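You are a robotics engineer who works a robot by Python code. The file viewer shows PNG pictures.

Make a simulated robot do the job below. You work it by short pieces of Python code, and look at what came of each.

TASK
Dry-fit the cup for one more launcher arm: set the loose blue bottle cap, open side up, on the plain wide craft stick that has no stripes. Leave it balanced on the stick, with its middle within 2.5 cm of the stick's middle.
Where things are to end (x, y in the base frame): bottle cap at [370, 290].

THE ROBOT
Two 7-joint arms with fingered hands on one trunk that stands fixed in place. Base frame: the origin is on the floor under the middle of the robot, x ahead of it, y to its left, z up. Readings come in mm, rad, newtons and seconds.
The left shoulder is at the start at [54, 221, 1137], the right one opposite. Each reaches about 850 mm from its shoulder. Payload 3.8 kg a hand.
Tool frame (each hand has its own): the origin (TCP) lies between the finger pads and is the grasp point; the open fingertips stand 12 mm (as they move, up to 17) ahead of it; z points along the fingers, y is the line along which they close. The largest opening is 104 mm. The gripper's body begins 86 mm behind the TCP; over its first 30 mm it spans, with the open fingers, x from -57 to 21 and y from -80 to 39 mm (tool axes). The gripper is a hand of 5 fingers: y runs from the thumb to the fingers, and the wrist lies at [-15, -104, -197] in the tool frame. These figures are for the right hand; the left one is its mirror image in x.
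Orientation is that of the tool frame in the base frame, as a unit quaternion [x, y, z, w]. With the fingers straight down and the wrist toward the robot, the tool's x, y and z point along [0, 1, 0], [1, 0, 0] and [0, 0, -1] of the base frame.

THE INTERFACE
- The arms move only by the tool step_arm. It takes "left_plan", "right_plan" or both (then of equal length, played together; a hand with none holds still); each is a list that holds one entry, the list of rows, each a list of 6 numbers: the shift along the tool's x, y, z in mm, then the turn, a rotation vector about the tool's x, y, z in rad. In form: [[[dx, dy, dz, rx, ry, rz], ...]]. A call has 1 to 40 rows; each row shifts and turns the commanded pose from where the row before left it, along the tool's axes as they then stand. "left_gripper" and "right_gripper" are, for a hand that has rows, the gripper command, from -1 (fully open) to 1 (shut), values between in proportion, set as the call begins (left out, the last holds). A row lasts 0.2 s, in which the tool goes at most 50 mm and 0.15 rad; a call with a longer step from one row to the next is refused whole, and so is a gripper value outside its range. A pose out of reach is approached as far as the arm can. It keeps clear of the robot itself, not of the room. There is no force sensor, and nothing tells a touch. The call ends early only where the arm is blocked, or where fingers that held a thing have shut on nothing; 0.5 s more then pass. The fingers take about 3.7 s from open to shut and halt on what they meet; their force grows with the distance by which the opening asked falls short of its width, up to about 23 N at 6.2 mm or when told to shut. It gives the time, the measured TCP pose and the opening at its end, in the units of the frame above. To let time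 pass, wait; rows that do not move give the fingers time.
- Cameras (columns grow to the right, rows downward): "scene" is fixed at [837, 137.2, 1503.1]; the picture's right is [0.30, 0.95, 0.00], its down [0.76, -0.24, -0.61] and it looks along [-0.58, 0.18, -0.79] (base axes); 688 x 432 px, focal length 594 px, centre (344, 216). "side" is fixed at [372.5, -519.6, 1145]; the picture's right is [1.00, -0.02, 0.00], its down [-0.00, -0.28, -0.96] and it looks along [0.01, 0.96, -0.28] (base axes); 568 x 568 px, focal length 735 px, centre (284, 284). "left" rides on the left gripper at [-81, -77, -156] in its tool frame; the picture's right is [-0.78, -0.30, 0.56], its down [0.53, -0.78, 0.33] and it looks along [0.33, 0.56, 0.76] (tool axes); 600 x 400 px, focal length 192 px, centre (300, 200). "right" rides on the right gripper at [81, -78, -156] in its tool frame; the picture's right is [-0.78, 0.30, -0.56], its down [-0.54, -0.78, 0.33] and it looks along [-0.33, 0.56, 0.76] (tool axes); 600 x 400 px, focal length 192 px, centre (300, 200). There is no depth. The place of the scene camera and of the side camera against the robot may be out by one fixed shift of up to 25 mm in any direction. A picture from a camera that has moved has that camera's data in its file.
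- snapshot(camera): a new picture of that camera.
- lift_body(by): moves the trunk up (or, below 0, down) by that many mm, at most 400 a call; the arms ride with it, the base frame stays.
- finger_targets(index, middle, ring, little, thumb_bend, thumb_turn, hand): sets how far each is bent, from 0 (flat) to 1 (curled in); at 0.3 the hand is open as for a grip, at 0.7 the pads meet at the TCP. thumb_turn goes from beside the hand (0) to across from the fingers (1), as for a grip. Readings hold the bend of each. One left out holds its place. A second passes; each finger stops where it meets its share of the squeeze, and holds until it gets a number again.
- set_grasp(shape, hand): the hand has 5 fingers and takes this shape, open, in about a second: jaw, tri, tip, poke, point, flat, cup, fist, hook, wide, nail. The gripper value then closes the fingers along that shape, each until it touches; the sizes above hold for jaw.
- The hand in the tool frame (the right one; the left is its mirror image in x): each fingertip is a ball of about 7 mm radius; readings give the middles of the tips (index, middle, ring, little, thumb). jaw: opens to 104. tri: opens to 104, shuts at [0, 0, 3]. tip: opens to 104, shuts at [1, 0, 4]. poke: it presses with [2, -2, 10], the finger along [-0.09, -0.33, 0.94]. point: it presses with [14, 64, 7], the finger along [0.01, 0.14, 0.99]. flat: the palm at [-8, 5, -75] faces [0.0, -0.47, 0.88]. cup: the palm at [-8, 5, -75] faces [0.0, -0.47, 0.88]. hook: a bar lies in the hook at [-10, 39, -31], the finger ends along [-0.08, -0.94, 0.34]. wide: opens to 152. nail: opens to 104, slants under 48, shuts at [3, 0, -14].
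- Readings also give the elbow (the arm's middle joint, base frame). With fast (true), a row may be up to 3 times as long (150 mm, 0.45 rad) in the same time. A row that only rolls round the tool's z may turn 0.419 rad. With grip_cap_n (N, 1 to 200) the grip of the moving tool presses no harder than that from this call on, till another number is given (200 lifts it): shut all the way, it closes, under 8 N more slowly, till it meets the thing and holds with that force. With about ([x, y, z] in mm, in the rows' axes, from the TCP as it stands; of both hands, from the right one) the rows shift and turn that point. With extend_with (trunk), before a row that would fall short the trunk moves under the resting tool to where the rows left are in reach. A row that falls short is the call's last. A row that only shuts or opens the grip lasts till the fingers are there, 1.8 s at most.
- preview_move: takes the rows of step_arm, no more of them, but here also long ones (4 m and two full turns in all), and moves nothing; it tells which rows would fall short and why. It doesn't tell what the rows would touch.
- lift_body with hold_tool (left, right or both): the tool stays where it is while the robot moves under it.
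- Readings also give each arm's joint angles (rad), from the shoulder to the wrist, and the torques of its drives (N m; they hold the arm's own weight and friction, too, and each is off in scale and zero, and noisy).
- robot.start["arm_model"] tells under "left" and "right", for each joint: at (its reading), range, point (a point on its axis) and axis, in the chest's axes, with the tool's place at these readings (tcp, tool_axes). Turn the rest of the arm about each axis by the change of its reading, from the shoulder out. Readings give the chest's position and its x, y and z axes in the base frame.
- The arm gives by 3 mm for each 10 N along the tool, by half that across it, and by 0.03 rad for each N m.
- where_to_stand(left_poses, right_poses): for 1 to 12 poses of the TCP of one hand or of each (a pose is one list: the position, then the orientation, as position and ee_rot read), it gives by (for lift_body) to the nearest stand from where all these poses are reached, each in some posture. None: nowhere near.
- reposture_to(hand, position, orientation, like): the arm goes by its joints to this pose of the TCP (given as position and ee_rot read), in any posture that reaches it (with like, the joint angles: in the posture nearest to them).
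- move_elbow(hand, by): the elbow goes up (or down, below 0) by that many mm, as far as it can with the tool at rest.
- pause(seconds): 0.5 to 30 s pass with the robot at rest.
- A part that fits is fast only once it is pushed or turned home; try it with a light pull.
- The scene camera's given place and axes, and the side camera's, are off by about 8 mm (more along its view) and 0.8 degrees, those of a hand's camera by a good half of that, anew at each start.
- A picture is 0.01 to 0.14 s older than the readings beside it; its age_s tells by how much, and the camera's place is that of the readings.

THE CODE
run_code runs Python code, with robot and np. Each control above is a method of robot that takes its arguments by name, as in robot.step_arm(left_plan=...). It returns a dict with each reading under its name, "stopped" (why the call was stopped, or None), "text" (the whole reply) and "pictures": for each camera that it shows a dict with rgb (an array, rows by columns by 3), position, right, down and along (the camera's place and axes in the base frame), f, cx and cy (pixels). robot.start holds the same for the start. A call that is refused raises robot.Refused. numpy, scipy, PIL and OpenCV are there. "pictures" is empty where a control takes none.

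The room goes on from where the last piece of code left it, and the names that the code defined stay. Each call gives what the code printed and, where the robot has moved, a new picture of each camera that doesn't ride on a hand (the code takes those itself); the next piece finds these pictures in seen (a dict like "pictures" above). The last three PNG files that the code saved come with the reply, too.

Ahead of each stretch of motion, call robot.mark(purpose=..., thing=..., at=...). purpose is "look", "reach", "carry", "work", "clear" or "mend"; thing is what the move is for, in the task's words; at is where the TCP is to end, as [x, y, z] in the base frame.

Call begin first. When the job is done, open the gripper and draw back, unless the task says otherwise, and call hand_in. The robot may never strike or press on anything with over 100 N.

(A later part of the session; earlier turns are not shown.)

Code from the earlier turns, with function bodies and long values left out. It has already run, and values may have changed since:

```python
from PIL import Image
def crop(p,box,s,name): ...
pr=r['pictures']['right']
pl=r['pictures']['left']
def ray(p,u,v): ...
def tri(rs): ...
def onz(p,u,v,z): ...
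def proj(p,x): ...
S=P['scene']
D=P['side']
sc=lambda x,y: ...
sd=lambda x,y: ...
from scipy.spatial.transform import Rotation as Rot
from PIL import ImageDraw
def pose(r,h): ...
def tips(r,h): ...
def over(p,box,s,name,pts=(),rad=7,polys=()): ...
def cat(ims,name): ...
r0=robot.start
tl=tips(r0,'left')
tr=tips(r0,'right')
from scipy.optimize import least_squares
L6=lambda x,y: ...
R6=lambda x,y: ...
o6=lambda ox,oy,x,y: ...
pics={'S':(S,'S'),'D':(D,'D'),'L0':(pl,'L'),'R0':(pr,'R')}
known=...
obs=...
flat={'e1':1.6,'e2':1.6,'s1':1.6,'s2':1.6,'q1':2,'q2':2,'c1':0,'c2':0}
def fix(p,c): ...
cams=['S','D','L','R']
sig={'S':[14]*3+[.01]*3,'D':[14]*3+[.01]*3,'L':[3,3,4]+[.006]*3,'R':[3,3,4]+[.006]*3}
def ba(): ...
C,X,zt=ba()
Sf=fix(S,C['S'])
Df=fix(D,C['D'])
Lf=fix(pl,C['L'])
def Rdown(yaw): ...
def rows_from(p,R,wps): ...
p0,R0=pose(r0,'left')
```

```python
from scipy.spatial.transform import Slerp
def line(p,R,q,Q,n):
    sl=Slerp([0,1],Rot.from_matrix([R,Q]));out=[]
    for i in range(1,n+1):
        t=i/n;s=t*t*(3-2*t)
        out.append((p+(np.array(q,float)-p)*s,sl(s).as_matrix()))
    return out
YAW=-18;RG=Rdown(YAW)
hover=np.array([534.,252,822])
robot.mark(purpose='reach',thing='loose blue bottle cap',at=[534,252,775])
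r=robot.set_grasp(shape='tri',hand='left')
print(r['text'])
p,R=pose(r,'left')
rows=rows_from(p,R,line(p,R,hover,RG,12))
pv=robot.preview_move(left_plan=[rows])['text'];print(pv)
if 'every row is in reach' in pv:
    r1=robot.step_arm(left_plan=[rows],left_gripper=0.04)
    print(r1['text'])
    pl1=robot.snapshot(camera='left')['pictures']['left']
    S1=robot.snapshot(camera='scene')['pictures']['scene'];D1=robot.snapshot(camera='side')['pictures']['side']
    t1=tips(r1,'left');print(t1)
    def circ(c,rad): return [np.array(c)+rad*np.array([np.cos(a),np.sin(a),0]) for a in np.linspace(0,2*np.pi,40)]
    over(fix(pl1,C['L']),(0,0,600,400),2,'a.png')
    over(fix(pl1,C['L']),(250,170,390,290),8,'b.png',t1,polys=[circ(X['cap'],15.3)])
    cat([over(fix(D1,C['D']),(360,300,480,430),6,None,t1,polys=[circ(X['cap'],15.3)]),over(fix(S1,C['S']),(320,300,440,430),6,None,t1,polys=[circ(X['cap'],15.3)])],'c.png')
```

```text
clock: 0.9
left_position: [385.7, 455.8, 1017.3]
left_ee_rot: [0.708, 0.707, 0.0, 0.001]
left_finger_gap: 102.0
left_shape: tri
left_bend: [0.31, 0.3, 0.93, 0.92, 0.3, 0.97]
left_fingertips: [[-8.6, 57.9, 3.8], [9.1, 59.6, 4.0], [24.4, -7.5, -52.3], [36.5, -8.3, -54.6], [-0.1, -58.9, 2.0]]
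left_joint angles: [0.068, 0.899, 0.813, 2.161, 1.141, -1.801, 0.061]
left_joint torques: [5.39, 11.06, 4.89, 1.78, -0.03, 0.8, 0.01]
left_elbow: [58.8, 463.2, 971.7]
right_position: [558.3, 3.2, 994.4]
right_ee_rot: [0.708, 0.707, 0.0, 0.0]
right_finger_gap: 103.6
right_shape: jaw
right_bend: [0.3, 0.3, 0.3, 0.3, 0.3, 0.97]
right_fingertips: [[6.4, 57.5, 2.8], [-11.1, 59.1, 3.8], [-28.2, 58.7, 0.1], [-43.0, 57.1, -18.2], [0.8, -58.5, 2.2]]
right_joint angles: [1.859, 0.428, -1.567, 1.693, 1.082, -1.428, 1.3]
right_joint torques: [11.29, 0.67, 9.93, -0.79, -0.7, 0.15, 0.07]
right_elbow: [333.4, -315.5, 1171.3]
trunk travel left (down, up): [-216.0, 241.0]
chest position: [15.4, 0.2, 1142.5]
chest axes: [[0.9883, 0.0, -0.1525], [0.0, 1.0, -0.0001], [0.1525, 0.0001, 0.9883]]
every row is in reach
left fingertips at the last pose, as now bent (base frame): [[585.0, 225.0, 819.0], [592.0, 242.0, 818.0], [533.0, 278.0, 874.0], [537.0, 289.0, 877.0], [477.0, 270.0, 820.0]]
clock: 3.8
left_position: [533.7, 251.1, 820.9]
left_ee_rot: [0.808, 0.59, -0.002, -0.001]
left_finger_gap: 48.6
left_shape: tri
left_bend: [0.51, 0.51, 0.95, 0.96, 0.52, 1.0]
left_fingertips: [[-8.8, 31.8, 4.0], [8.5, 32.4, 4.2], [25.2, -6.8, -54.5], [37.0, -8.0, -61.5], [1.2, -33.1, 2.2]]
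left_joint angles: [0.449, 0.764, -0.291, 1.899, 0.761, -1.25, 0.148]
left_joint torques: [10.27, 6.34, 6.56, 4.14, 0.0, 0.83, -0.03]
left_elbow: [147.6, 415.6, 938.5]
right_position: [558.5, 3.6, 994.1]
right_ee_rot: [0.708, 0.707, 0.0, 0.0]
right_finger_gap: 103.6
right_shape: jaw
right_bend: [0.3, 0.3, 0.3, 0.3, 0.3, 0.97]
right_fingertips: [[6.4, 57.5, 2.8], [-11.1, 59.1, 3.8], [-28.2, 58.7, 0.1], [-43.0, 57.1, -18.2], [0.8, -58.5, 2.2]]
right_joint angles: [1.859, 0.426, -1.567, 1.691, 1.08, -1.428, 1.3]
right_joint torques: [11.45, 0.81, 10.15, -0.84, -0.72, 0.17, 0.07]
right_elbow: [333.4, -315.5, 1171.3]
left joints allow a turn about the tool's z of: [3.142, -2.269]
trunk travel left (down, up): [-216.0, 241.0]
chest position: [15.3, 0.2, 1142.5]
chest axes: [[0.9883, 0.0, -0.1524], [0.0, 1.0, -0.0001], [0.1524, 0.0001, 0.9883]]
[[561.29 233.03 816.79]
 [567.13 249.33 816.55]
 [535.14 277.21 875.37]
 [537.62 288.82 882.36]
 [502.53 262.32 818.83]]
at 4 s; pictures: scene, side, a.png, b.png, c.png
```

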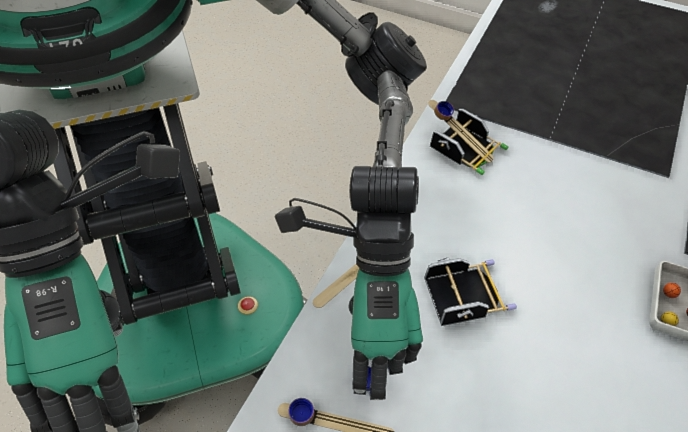

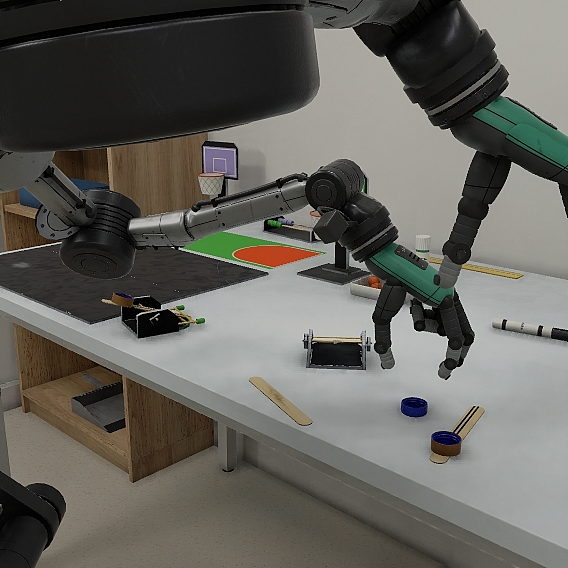

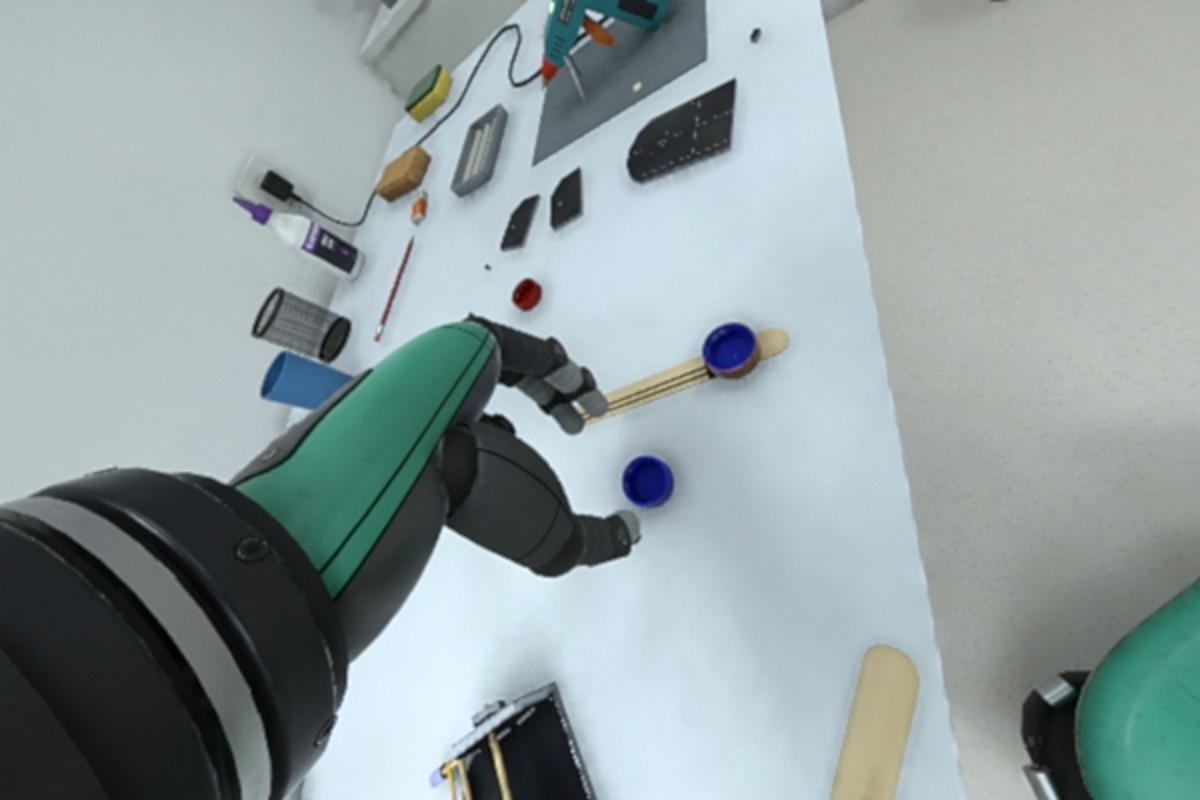

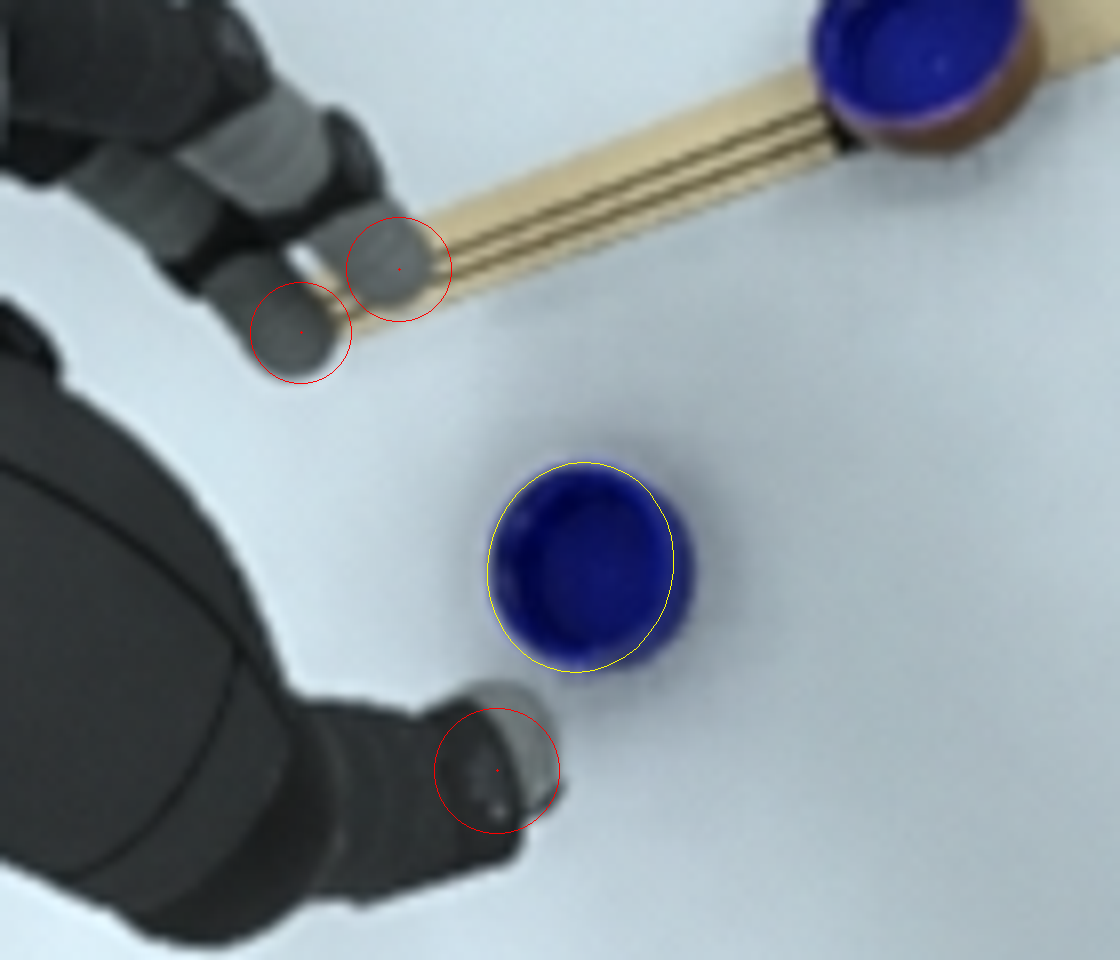

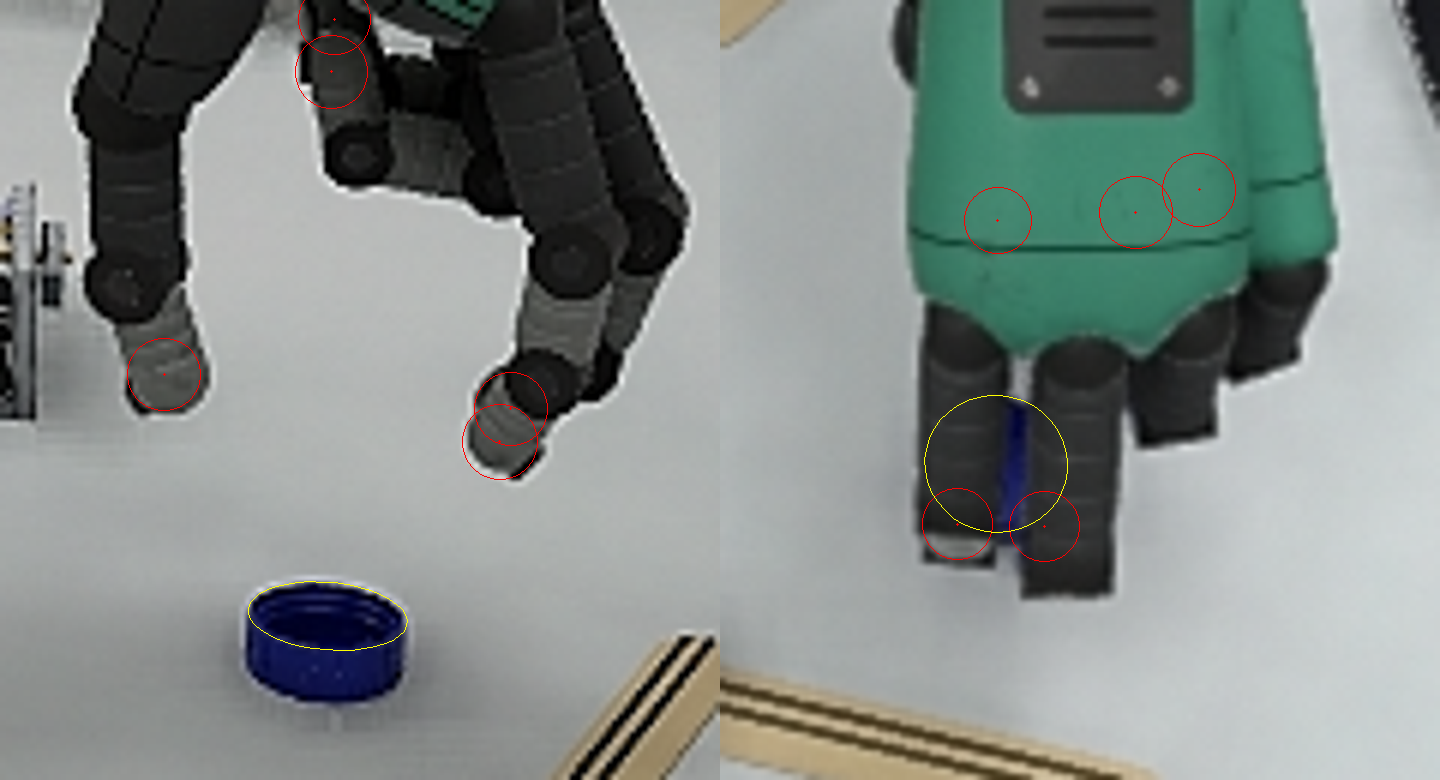

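```python
pr1=robot.snapshot(camera='right')['pictures']['right']
def stickpoly(e1,e2,w=9):
    u=(e1-e2)/np.linalg.norm(e1-e2);n=np.array([-u[1],u[0],0]);pts=[]
    for a in np.linspace(-np.pi/2,np.pi/2,12): pts.append(e1-u*w+w*(u*np.cos(a)+n*np.sin(a)))
    for a in np.linspace(np.pi/2,3*np.pi/2,12): pts.append(e2+u*w+w*(u*np.cos(a)+n*np.sin(a)))
    return pts+[pts[0]]
polys=[circ(X['cap'],15.3),circ(X['cap2'],15.3),stickpoly(X['e1'],X['e2']),stickpoly(X['s1'],X['s2'])]
over(fix(pl1,C['L']),(240,120,480,400),5,'a.png',[X['red'],X['c1'],X['p2']],rad=2,polys=polys)
over(fix(pr1,C['R']),(0,130,180,260),6,'b.png',t1,polys=polys)
cat([over(Sf,(300,235,400,315),7,None,polys=polys),over(Lf,(420,170,505,265),7,None,polys=polys)],'c.png')
```

```text
at 4 s; pictures: a.png, b.png, c.png
```

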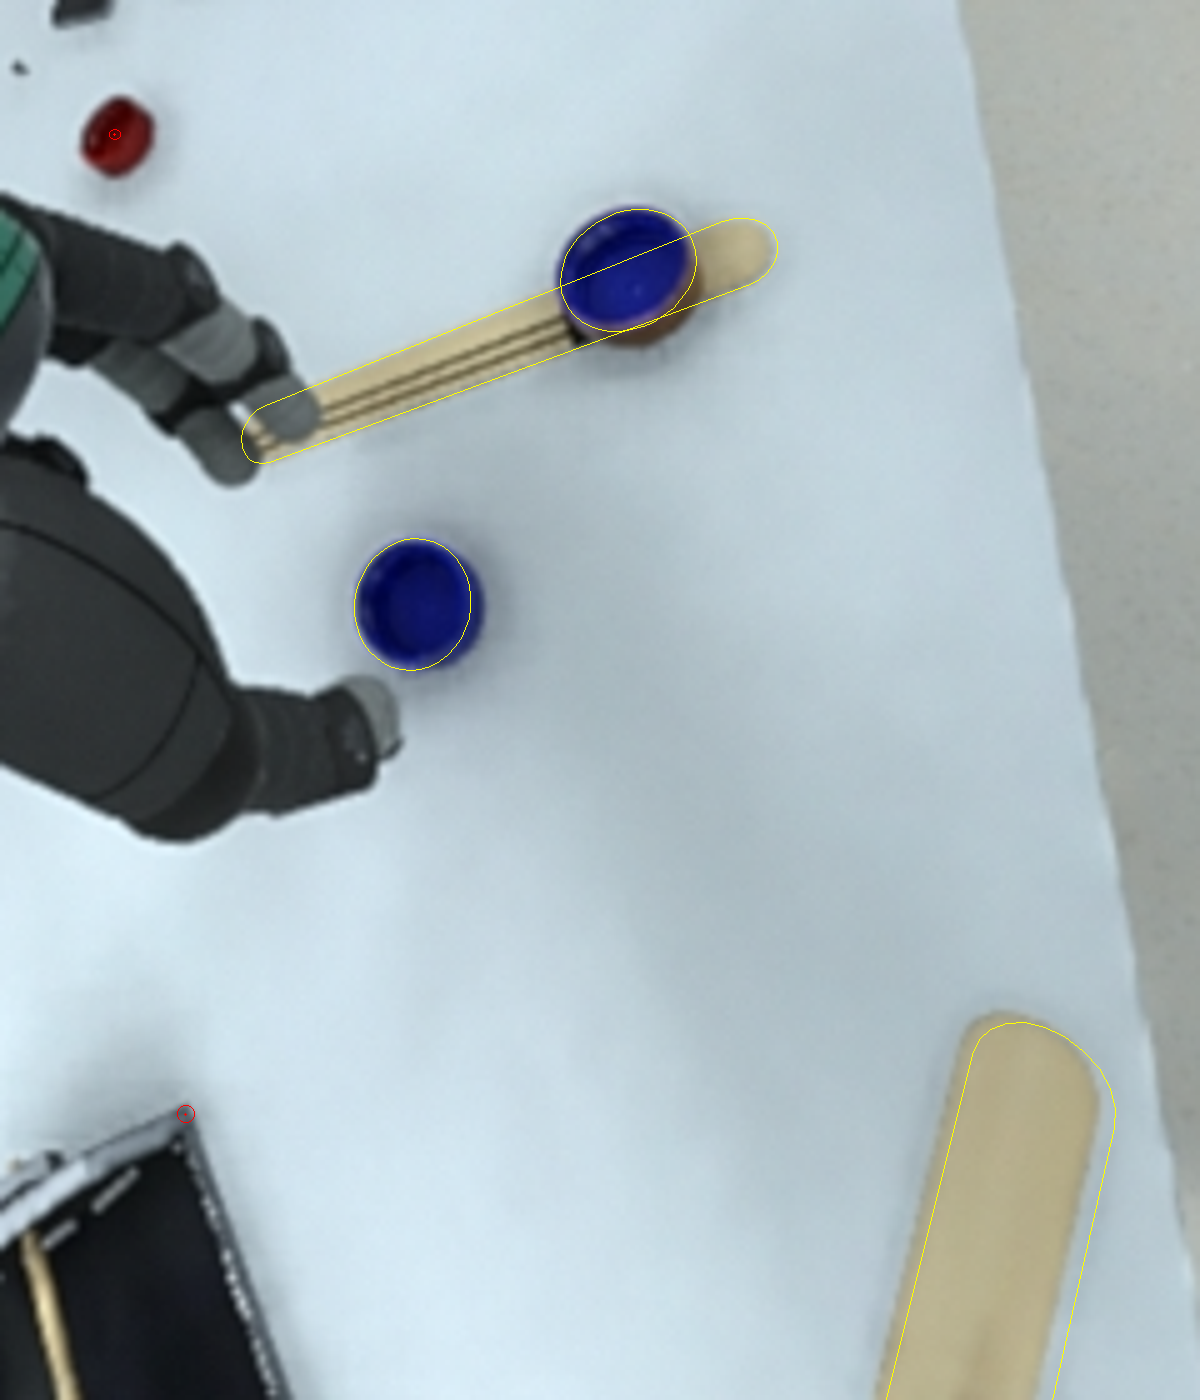

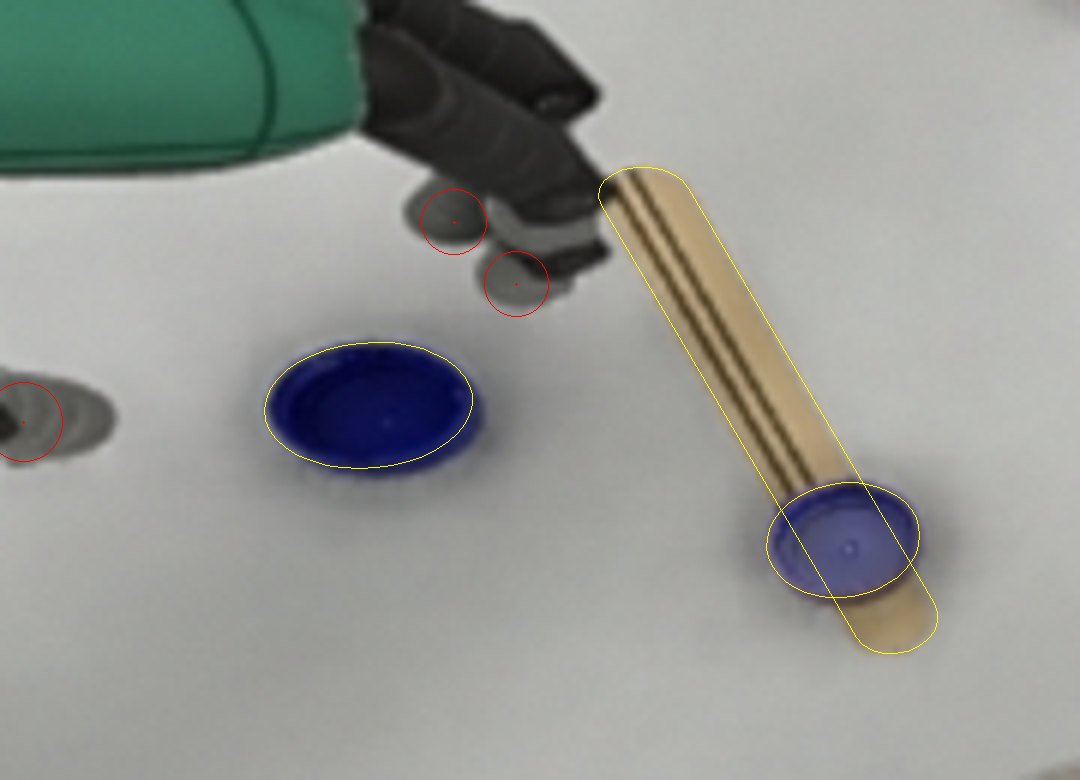

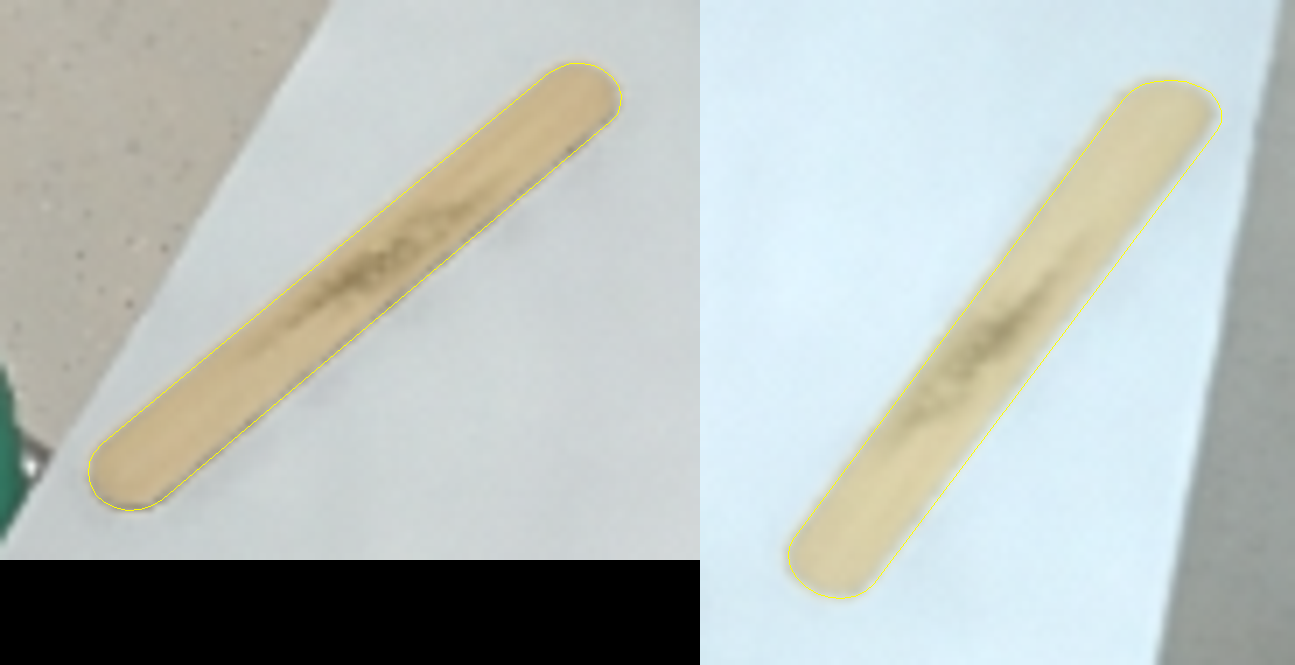

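```python
pics['L1']=(pl1,'L')
L5=lambda x,y:(240+x/5,120+y/5)
F1=fix(pl1,C['L'])
obs['cap'].append(('L1',L5(414,604)));obs['cap2'].append(('L1',L5(625,268)))
obs['s1'].append(('L1',tuple(proj(F1,X['s1'])+[-0.5,0])))
obs['e2'].append(('L1',tuple(proj(F1,X['e2'])+[-2.8,-2.0])))
obs['red'].append(('L1',L5(118,137)));obs['c1'].append(('L1',L5(187,1106)))
known+=[('L1',(250+385/8,170+260/8),t1[0],1),('L1',(250+292/8,170+333/8),t1[1],1),('D',o6(360,300,166,377),t1[4],1),('D',o6(360,300,502,442),t1[0],1)]
C,X,zt=ba()
print('stick mid',(X['e1']+X['e2'])/2,np.linalg.norm(X['e1']-X['e2']),np.linalg.norm(X['s1']-X['s2']))
Df=fix(D,C['D'])
over(Df,(390,385,440,430),16,'a.png',polys=[circ(X['cap'],15.3),circ([*X['cap'][:2],zt],15.3)])
```

```text
cost 19.85306635539846 max 3.4856675290932913 table 759.9797065240116 1.033765643259964
S [-12.9  -13.7   12.59] [0.26 0.33 0.56]
D [ -4.77   0.04 -11.  ] [-0.28  0.17  0.15]
L [-0.09  1.71 -1.87] [-0.58  0.39  0.15]
R [ 0.63  2.24 -0.37] [ 0.   -0.1   0.41]
e1 [342.67 353.38 761.67] [0.84 1.14 1.14]
e2 [408.99 219.03 761.54] [0.7  0.82 1.1 ]
cap [534.05 251.8  771.47] [0.76 0.8  1.25]
dot [533.59 251.18 762.99] [0.92 0.99 2.19]
cap2 [550.36 160.93 774.81] [0.75 0.7  1.05]
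s1 [535.16 134.11 761.03] [0.76 0.73 1.07]
s2 [614.05 262.73 761.26] [1.03 0.99 1.11]
red [755.34 224.28 766.33] [2.28 1.01 2.07]
q1 [777.68 323.76 762.06] [1.97 1.31 1.27]
q2 [813.46 288.3  762.13] [2.14 1.31 1.29]
p1 [424.18 484.51 770.25] [1.13 1.38 2.08]
p2 [500.06 480.19 769.38] [1.12 1.3  1.94]
c1 [492.69 377.84 760.46] [0.83 1.12 1.13]
c2 [414.72 386.34 760.05] [0.92 1.26 1.14]
stick mid [375.83 286.21 761.6 ] 149.8252357715461 150.88926540159517
at 4 s; pictures: a.png
```

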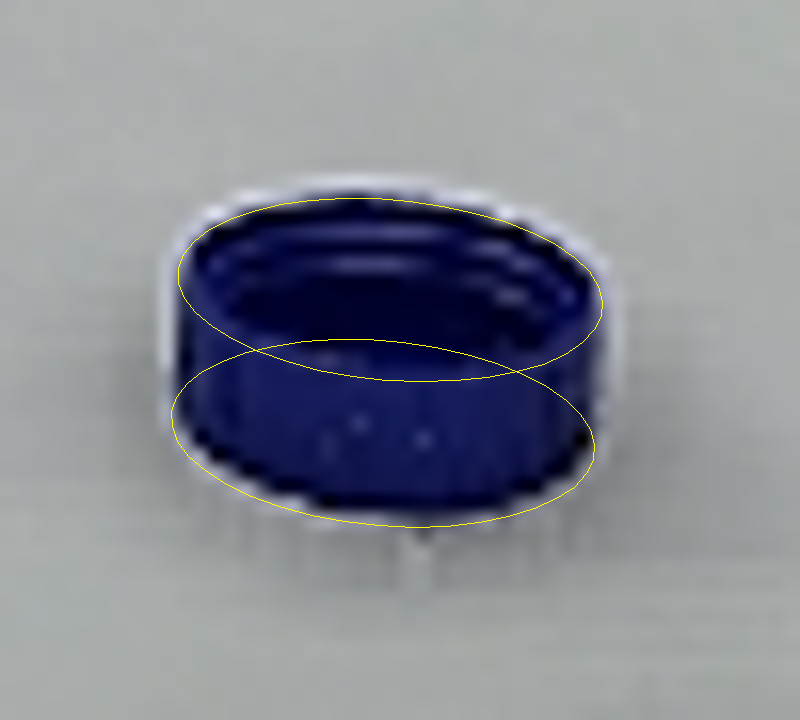

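```python
RG2=RG@Rot.from_rotvec([-0.03,0,0]).as_matrix()
g=np.array([533.6,251.6,772.0])
robot.mark(purpose='reach',thing='loose blue bottle cap',at=g.tolist())
p,R=pose(r1,'left')
r2=robot.step_arm(left_plan=[rows_from(p,R,line(p,R,g,RG2,6))])
def show(r):
    for k in ['stopped','left_position','left_ee_rot','left_finger_gap','left_bend','left_fingertips','left_joint torques','left_elbow']: print(k,r[k])
    print(tips(r,'left'))
show(r2)
def snap(c): return robot.snapshot(camera=c)['pictures'][c]
pl2=snap('left');D2=snap('side');t2=tips(r2,'left')
over(fix(pl2,C['L']),(260,180,350,280),8,'a.png',t2,polys=[circ(X['cap'],15.3)])
over(fix(D2,C['D']),(365,365,465,435),10,'b.png')
```

```text
stopped None
left_position [533.9, 253.6, 773.1]
left_ee_rot [0.81, 0.586, 0.008, 0.012]
left_finger_gap 48.6
left_bend [0.51, 0.51, 0.95, 0.96, 0.52, 1.0]
left_fingertips [[-8.8, 31.8, 4.0], [8.5, 32.4, 4.2], [25.2, -6.8, -54.5], [37.0, -8.0, -61.5], [1.2, -33.1, 2.2]]
left_joint torques [9.69, 5.59, 5.87, 4.2, -0.13, 0.74, -0.02]
left_elbow [126.9, 412.0, 929.3]
[[561.45 235.26 770.03]
 [567.43 251.5  769.83]
 [533.86 280.21 827.35]
 [536.22 291.86 834.3 ]
 [502.91 265.07 769.95]]
at 5 s; pictures: scene, side, a.png, b.png
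```

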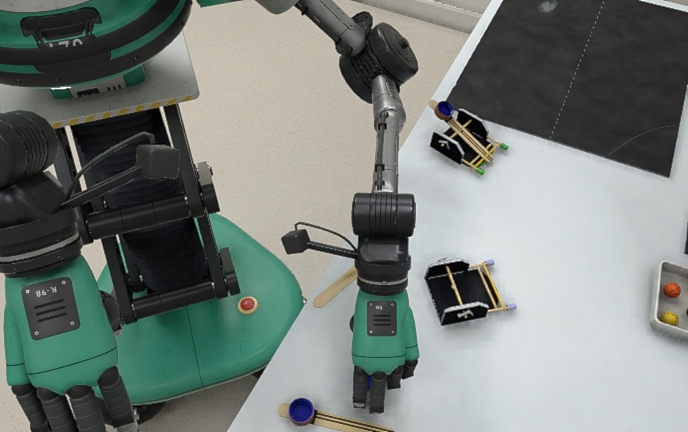

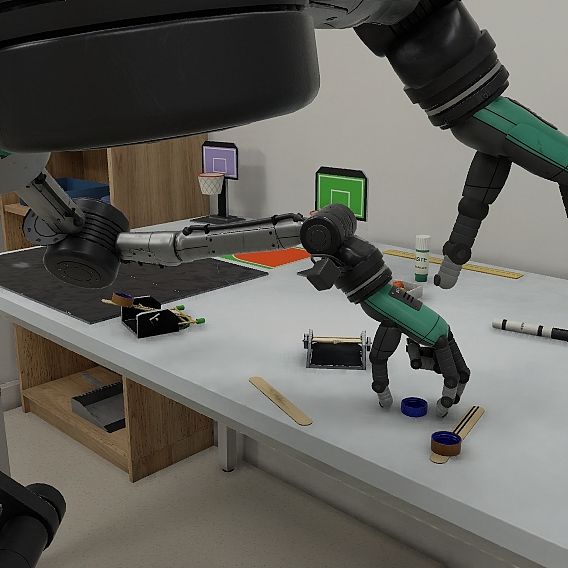

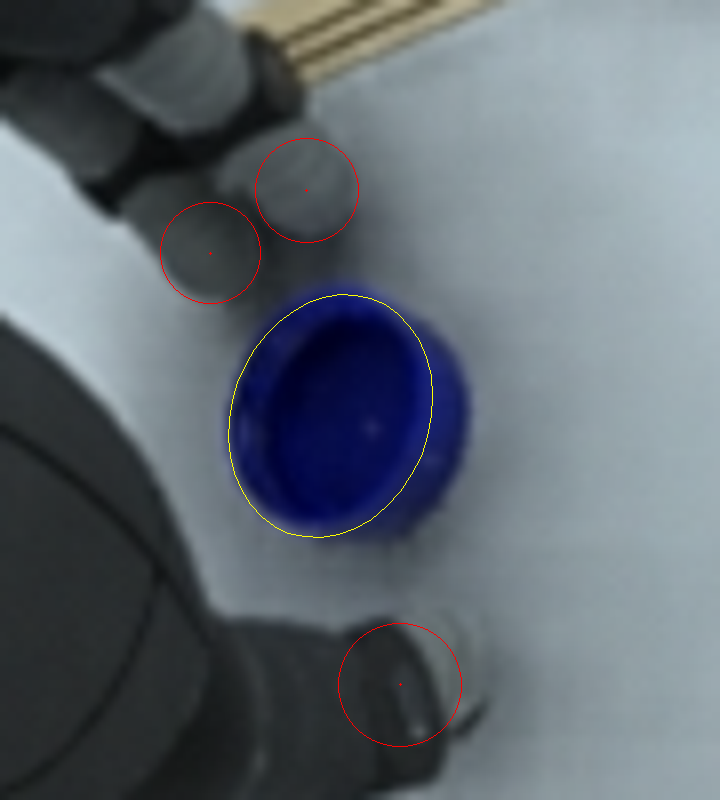

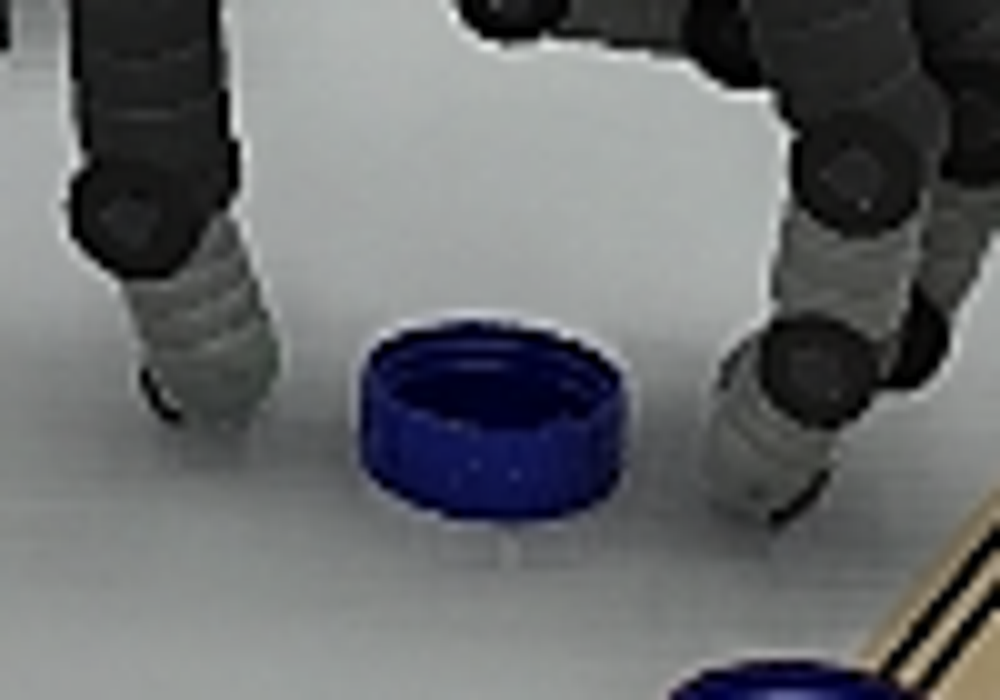

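```python
p,R=pose(r2,'left')
d=R.T@np.array([0.2,-1.7,-1.6])
robot.mark(purpose='reach',thing='loose blue bottle cap',at=[534,251.9,771.5])
r3=robot.step_arm(left_plan=[[[*map(float,d),0,0,0],[0]*6,[0]*6,[0]*6,[0]*6]],left_gripper=1,grip_cap_n=6)
show(r3);print(r3['clock'])
pl3=snap('left');D3=snap('side');t3=tips(r3,'left')
over(fix(pl3,C['L']),(260,180,350,280),8,'a.png',t3,polys=[circ(X['cap'],15.3)])
over(fix(D3,C['D']),(365,365,465,435),10,'b.png')
```

```text
stopped None
left_position [534.1, 249.9, 772.1]
left_ee_rot [0.81, 0.587, 0.007, 0.01]
left_finger_gap 21.8
left_bend [0.63, 0.63, 0.95, 0.96, 0.59, 1.0]
left_fingertips [[-8.9, 15.5, 3.7], [9.1, 16.1, 3.9], [25.2, -6.8, -54.5], [37.0, -8.0, -61.5], [-0.2, -23.7, 2.8]]
left_joint torques [8.0, 5.27, 4.81, 3.33, -0.22, 0.67, -0.01]
left_elbow [126.3, 411.5, 926.9]
[[546.14 236.59 768.78]
 [552.32 253.51 768.59]
 [534.23 276.4  826.41]
 [536.6  288.04 833.37]
 [511.59 257.06 768.72]]
6.8
at 7 s; pictures: scene, side, a.png, b.png
```

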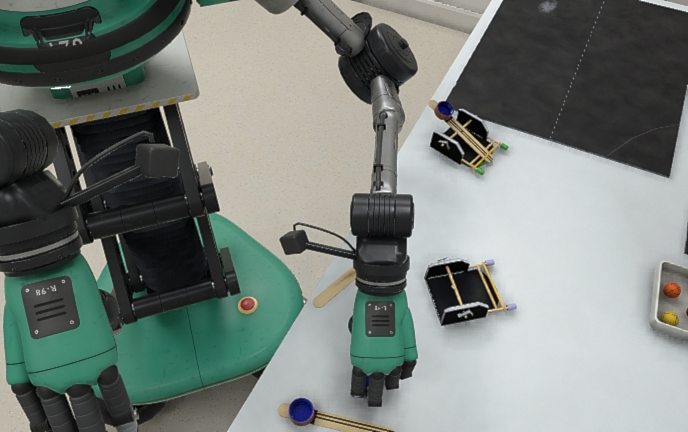

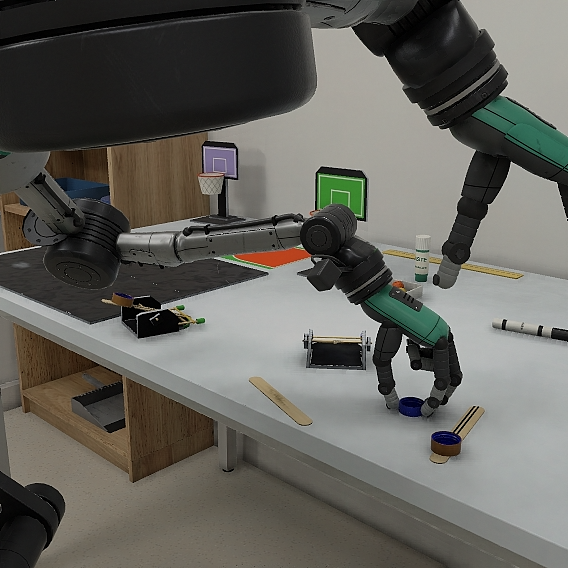

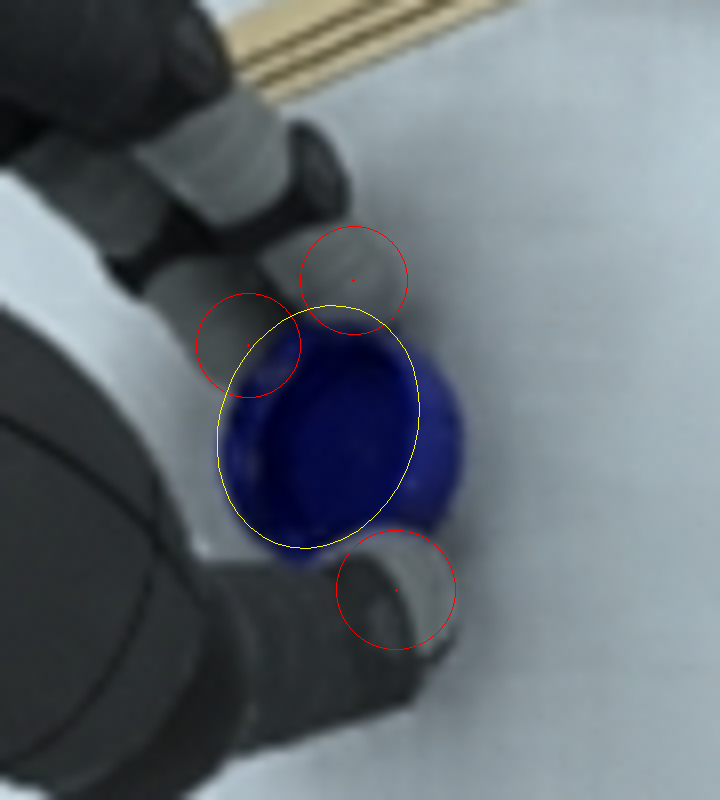

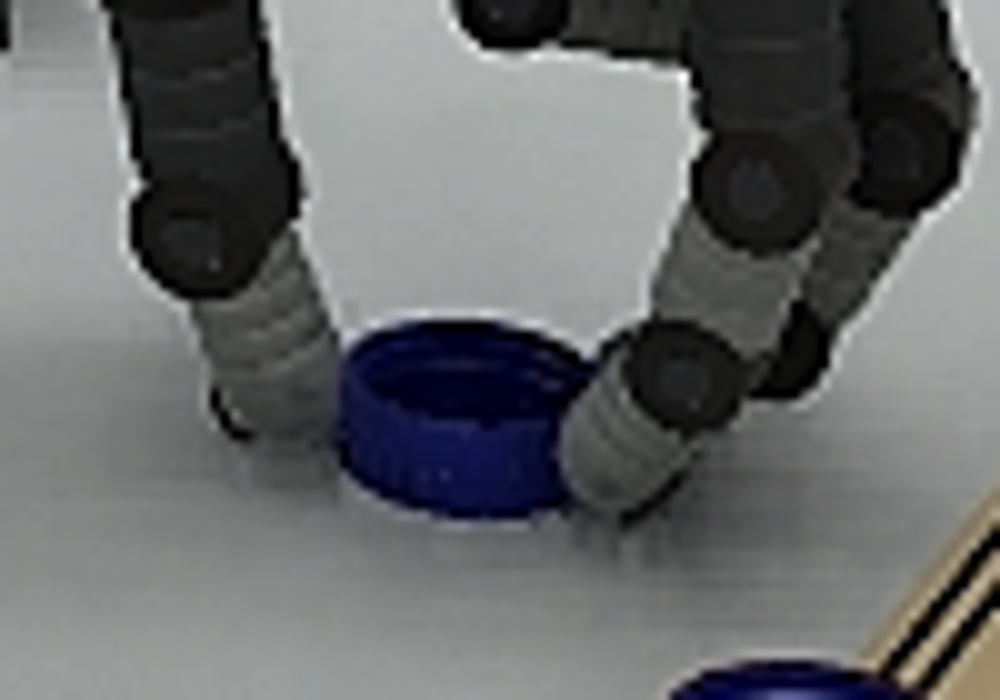

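```python
mid=(X['e1']+X['e2'])/2;us=(X['e1']-X['e2']);us/=np.linalg.norm(us);ns=np.array([us[1],-us[0],0])
goal=mid+3*us
p,R=pose(r3,'left')
q=goal-R@np.array([0,-2.5,0]);q[2]=p[2]+1.6+14
def bez(a,b,c,d,n):
    out=[]
    for i in range(1,n+1):
        t=i/n;s=0.35*t+0.65*t*t*(3-2*t)
        out.append((1-s)**3*a+3*(1-s)**2*s*b+3*(1-s)*s*s*c+s**3*d)
    return out
path=bez(p,p+[0,0,55],q+[0,0,45],q,15)
print(np.array(path))
rows=rows_from(p,R,[(x,R) for x in path])
pv=robot.preview_move(left_plan=[rows])['text'];print(pv)
if 'every row is in reach' in pv:
    robot.mark(purpose='carry',thing='loose blue bottle cap',at=[float(q[0]),float(q[1]),773.5])
    r4=robot.step_arm(left_plan=[rows]);show(r4)
    pl4=snap('left');D4=snap('side');S4=snap('scene');t4=tips(r4,'left')
    polys=[stickpoly(X['e1'],X['e2']),circ(goal,15)]
    over(fix(pl4,C['L']),(240,140,400,310),6,'a.png',polys=polys)
    over(fix(D4,C['D']),(230,350,330,435),10,'b.png',polys=polys)
    over(fix(S4,C['S']),(300,225,400,315),8,'c.png',polys=polys)
```

```text
[[533.64 250.01 777.17]
 [531.36 250.57 784.1 ]
 [525.99 251.87 791.99]
 [516.62 254.15 799.93]
 [503.03 257.45 807.07]
 [485.72 261.66 812.73]
 [465.87 266.49 816.41]
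 [445.11 271.53 817.81]
 [425.26 276.36 816.9 ]
 [407.95 280.57 813.88]
 [394.36 283.87 809.18]
 [384.99 286.15 803.4 ]
 [379.62 287.45 797.34]
 [377.34 288.01 791.82]
 [376.88 288.12 787.7 ]]
every row is in reach
left fingertips at the last pose, as now bent (base frame): [[387.0, 276.0, 782.0], [394.0, 292.0, 782.0], [375.0, 315.0, 841.0], [378.0, 327.0, 847.0], [353.0, 296.0, 782.0]]
stopped stopped in row 11 (left hand): the held thing left the tool; the commanded pose is now the measured one
left_position [397.3, 283.1, 808.4]
left_ee_rot [0.81, 0.587, 0.009, 0.014]
left_finger_gap 9.5
left_bend [0.68, 0.68, 0.96, 0.96, 0.65, 1.0]
left_fingertips [[-9.5, 9.0, 4.3], [9.0, 11.7, 4.4], [25.5, -7.0, -55.9], [36.0, -9.0, -61.7], [-0.3, -12.9, 2.0]]
left_joint torques [4.55, 7.2, 5.49, 3.7, -0.15, 0.71, 0.06]
left_elbow [-6.1, 457.5, 974.8]
[[403.02 271.22 804.42]
 [411.35 287.96 804.37]
 [396.86 310.19 863.99]
 [398.05 320.86 869.7 ]
 [385.02 286.8  805.97]]
at 9 s; pictures: scene, side, a.png, b.png, c.png
```

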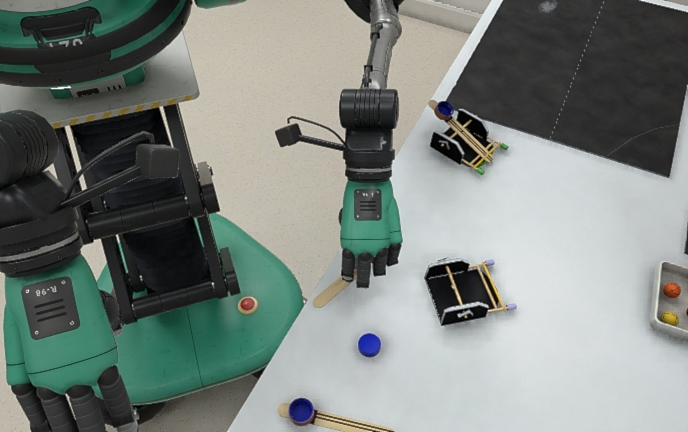

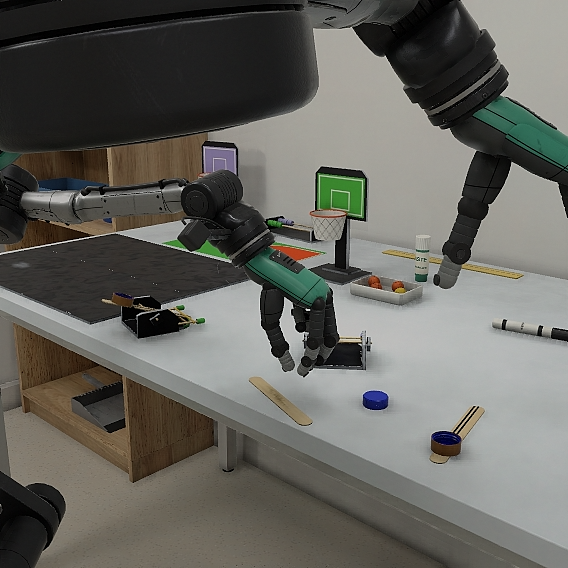

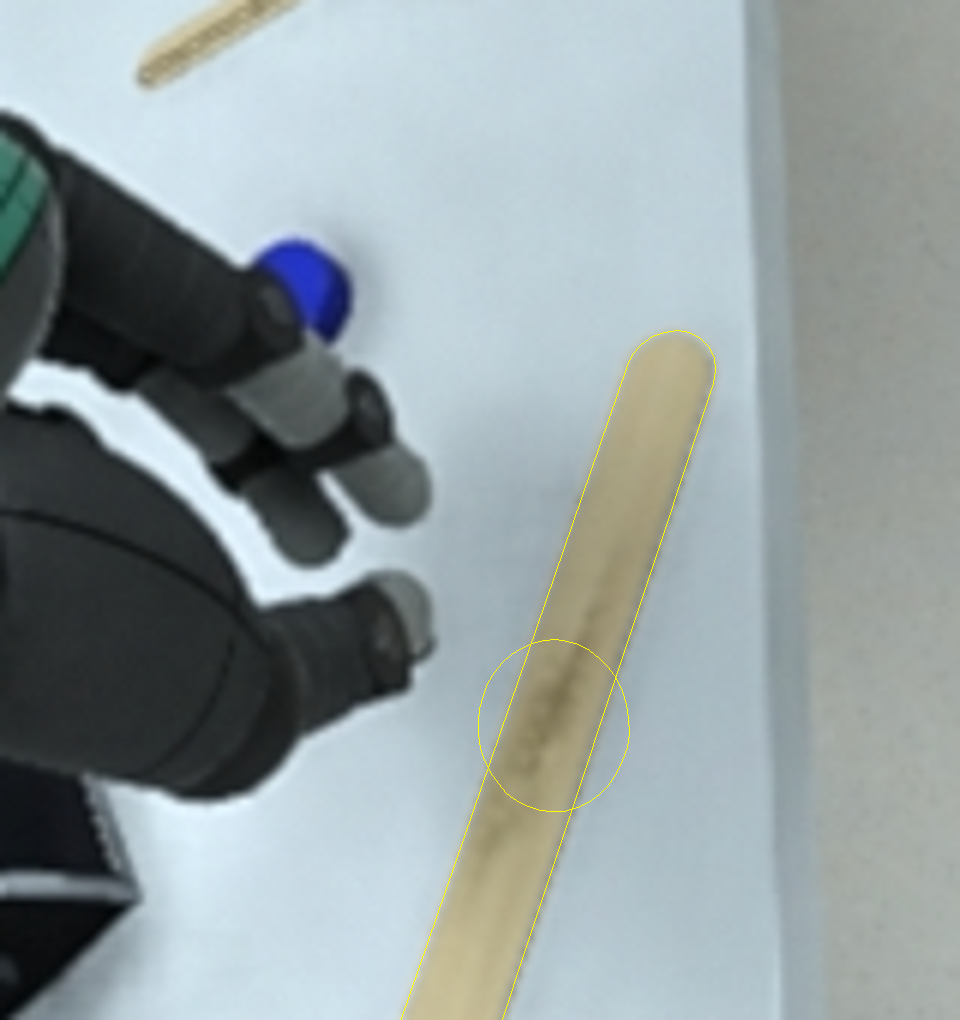

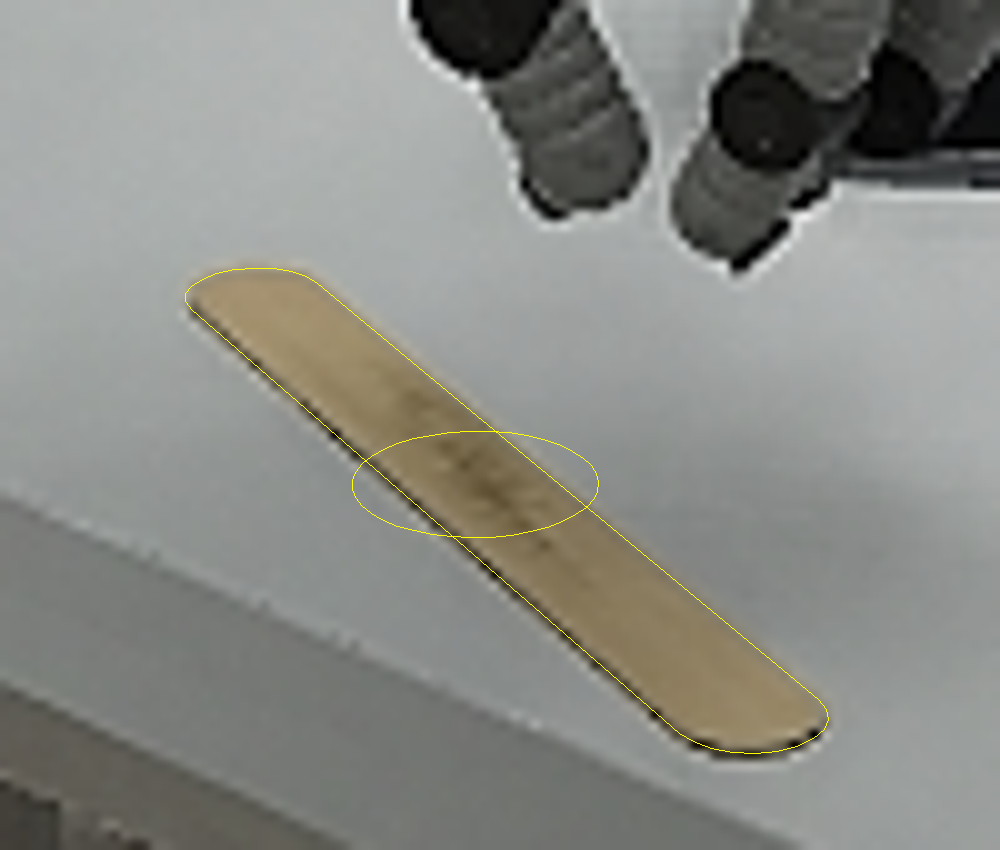

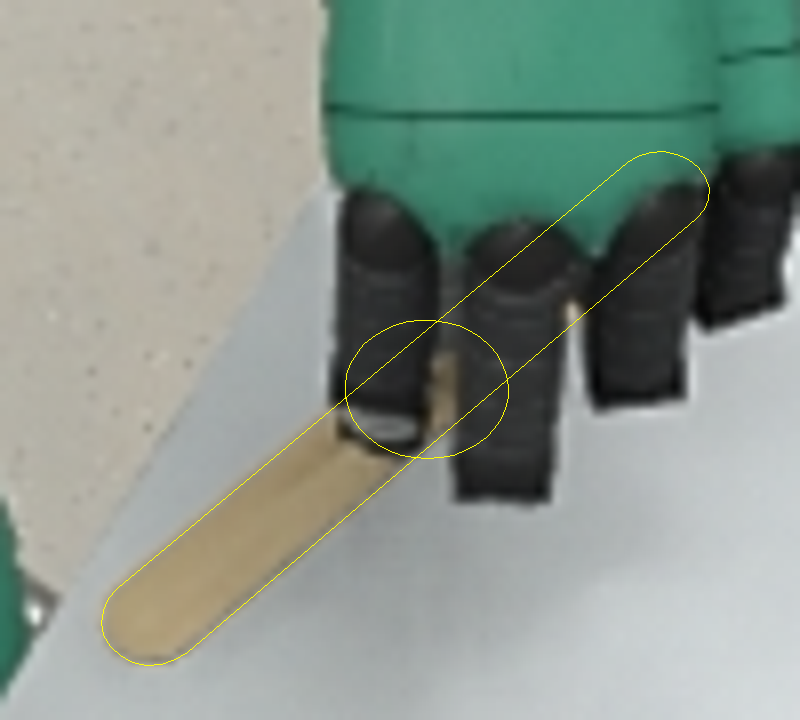

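```python
print(r3['text']);print(r4['text'])
def gam(p,g=0.55):
    q=dict(p);q['rgb']=(255*(p['rgb']/255.)**g).astype(np.uint8);return q
cat([over(gam(fix(D2,C['D'])),(375,380,455,430),10,None),over(gam(fix(D3,C['D'])),(375,380,455,430),10,None,t3[[0,1,4]])],'a.png')
cat([over(gam(fix(pl2,C['L'])),(270,195,330,270),12,None),over(gam(fix(pl3,C['L'])),(270,195,330,270),12,None)],'b.png')
pr4=snap('right')
cat([over(gam(S4),(350,325,390,365),12,None),over(gam(D4),(355,380,395,420),12,None),over(gam(pr4),(0,180,60,250),8,None)],'c.png')
```

```text
clock: 6.8
left_position: [534.1, 249.9, 772.1]
left_ee_rot: [0.81, 0.587, 0.007, 0.01]
left_finger_gap: 21.8
left_shape: tri
left_bend: [0.63, 0.63, 0.95, 0.96, 0.59, 1.0]
left_fingertips: [[-8.9, 15.5, 3.7], [9.1, 16.1, 3.9], [25.2, -6.8, -54.5], [37.0, -8.0, -61.5], [-0.2, -23.7, 2.8]]
left_joint angles: [0.361, 0.742, -0.307, 1.84, 0.717, -1.094, 0.106]
left_joint torques: [8.0, 5.27, 4.81, 3.33, -0.22, 0.67, -0.01]
left_elbow: [126.3, 411.5, 926.9]
right_position: [558.1, 3.3, 994.2]
right_ee_rot: [0.708, 0.707, 0.0, 0.0]
right_finger_gap: 103.6
right_shape: jaw
right_bend: [0.3, 0.3, 0.3, 0.3, 0.3, 0.97]
right_fingertips: [[6.4, 57.5, 2.8], [-11.1, 59.1, 3.8], [-28.2, 58.7, 0.1], [-43.0, 57.1, -18.2], [0.8, -58.5, 2.2]]
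right_joint angles: [1.859, 0.426, -1.567, 1.691, 1.08, -1.426, 1.3]
right_joint torques: [11.58, 0.65, 10.17, -0.83, -0.67, 0.15, 0.06]
right_elbow: [333.4, -315.5, 1171.3]
left joints allow a turn about the tool's z of: [2.967, -3.665]
trunk travel left (down, up): [-216.0, 241.0]
chest position: [13.6, -0.0, 1142.9]
chest axes: [[0.9884, 0.0, -0.1519], [0.0, 1.0, 0.0001], [0.1519, -0.0001, 0.9884]]
clock: 9.3
left_position: [397.3, 283.1, 808.4]
left_ee_rot: [0.81, 0.587, 0.009, 0.014]
left_finger_gap: 9.5
left_shape: tri
left_bend: [0.68, 0.68, 0.96, 0.96, 0.65, 1.0]
left_fingertips: [[-9.5, 9.0, 4.3], [9.0, 11.7, 4.4], [25.5, -7.0, -55.9], [36.0, -9.0, -61.7], [-0.3, -12.9, 2.0]]
left_joint angles: [-0.363, 0.923, 0.248, 2.335, 0.82, -1.042, 0.173]
left_joint torques: [4.55, 7.2, 5.49, 3.7, -0.15, 0.71, 0.06]
left_elbow: [-6.1, 457.5, 974.8]
right_position: [558.3, 3.5, 994.2]
right_ee_rot: [0.708, 0.707, 0.0, 0.0]
right_finger_gap: 103.6
right_shape: jaw
right_bend: [0.3, 0.3, 0.3, 0.3, 0.3, 0.97]
right_fingertips: [[6.4, 57.5, 2.8], [-11.1, 59.1, 3.8], [-28.2, 58.7, 0.1], [-43.0, 57.1, -18.2], [0.8, -58.5, 2.2]]
right_joint angles: [1.859, 0.426, -1.567, 1.691, 1.082, -1.426, 1.3]
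right_joint torques: [11.64, 0.33, 9.92, -0.59, -0.75, 0.09, 0.08]
right_elbow: [333.4, -315.5, 1171.3]
left joints allow a turn about the tool's z of: [3.665, -1.92]
trunk travel left (down, up): [-215.0, 241.0]
chest position: [13.8, 0.2, 1142.9]
chest axes: [[0.9884, -0.0001, -0.1521], [0.0001, 1.0, -0.0001], [0.1521, 0.0001, 0.9884]]
stopped in row 11 (left hand): the held thing left the tool; the commanded pose is now the measured one
at 9 s; pictures: a.png, b.png, c.png
```

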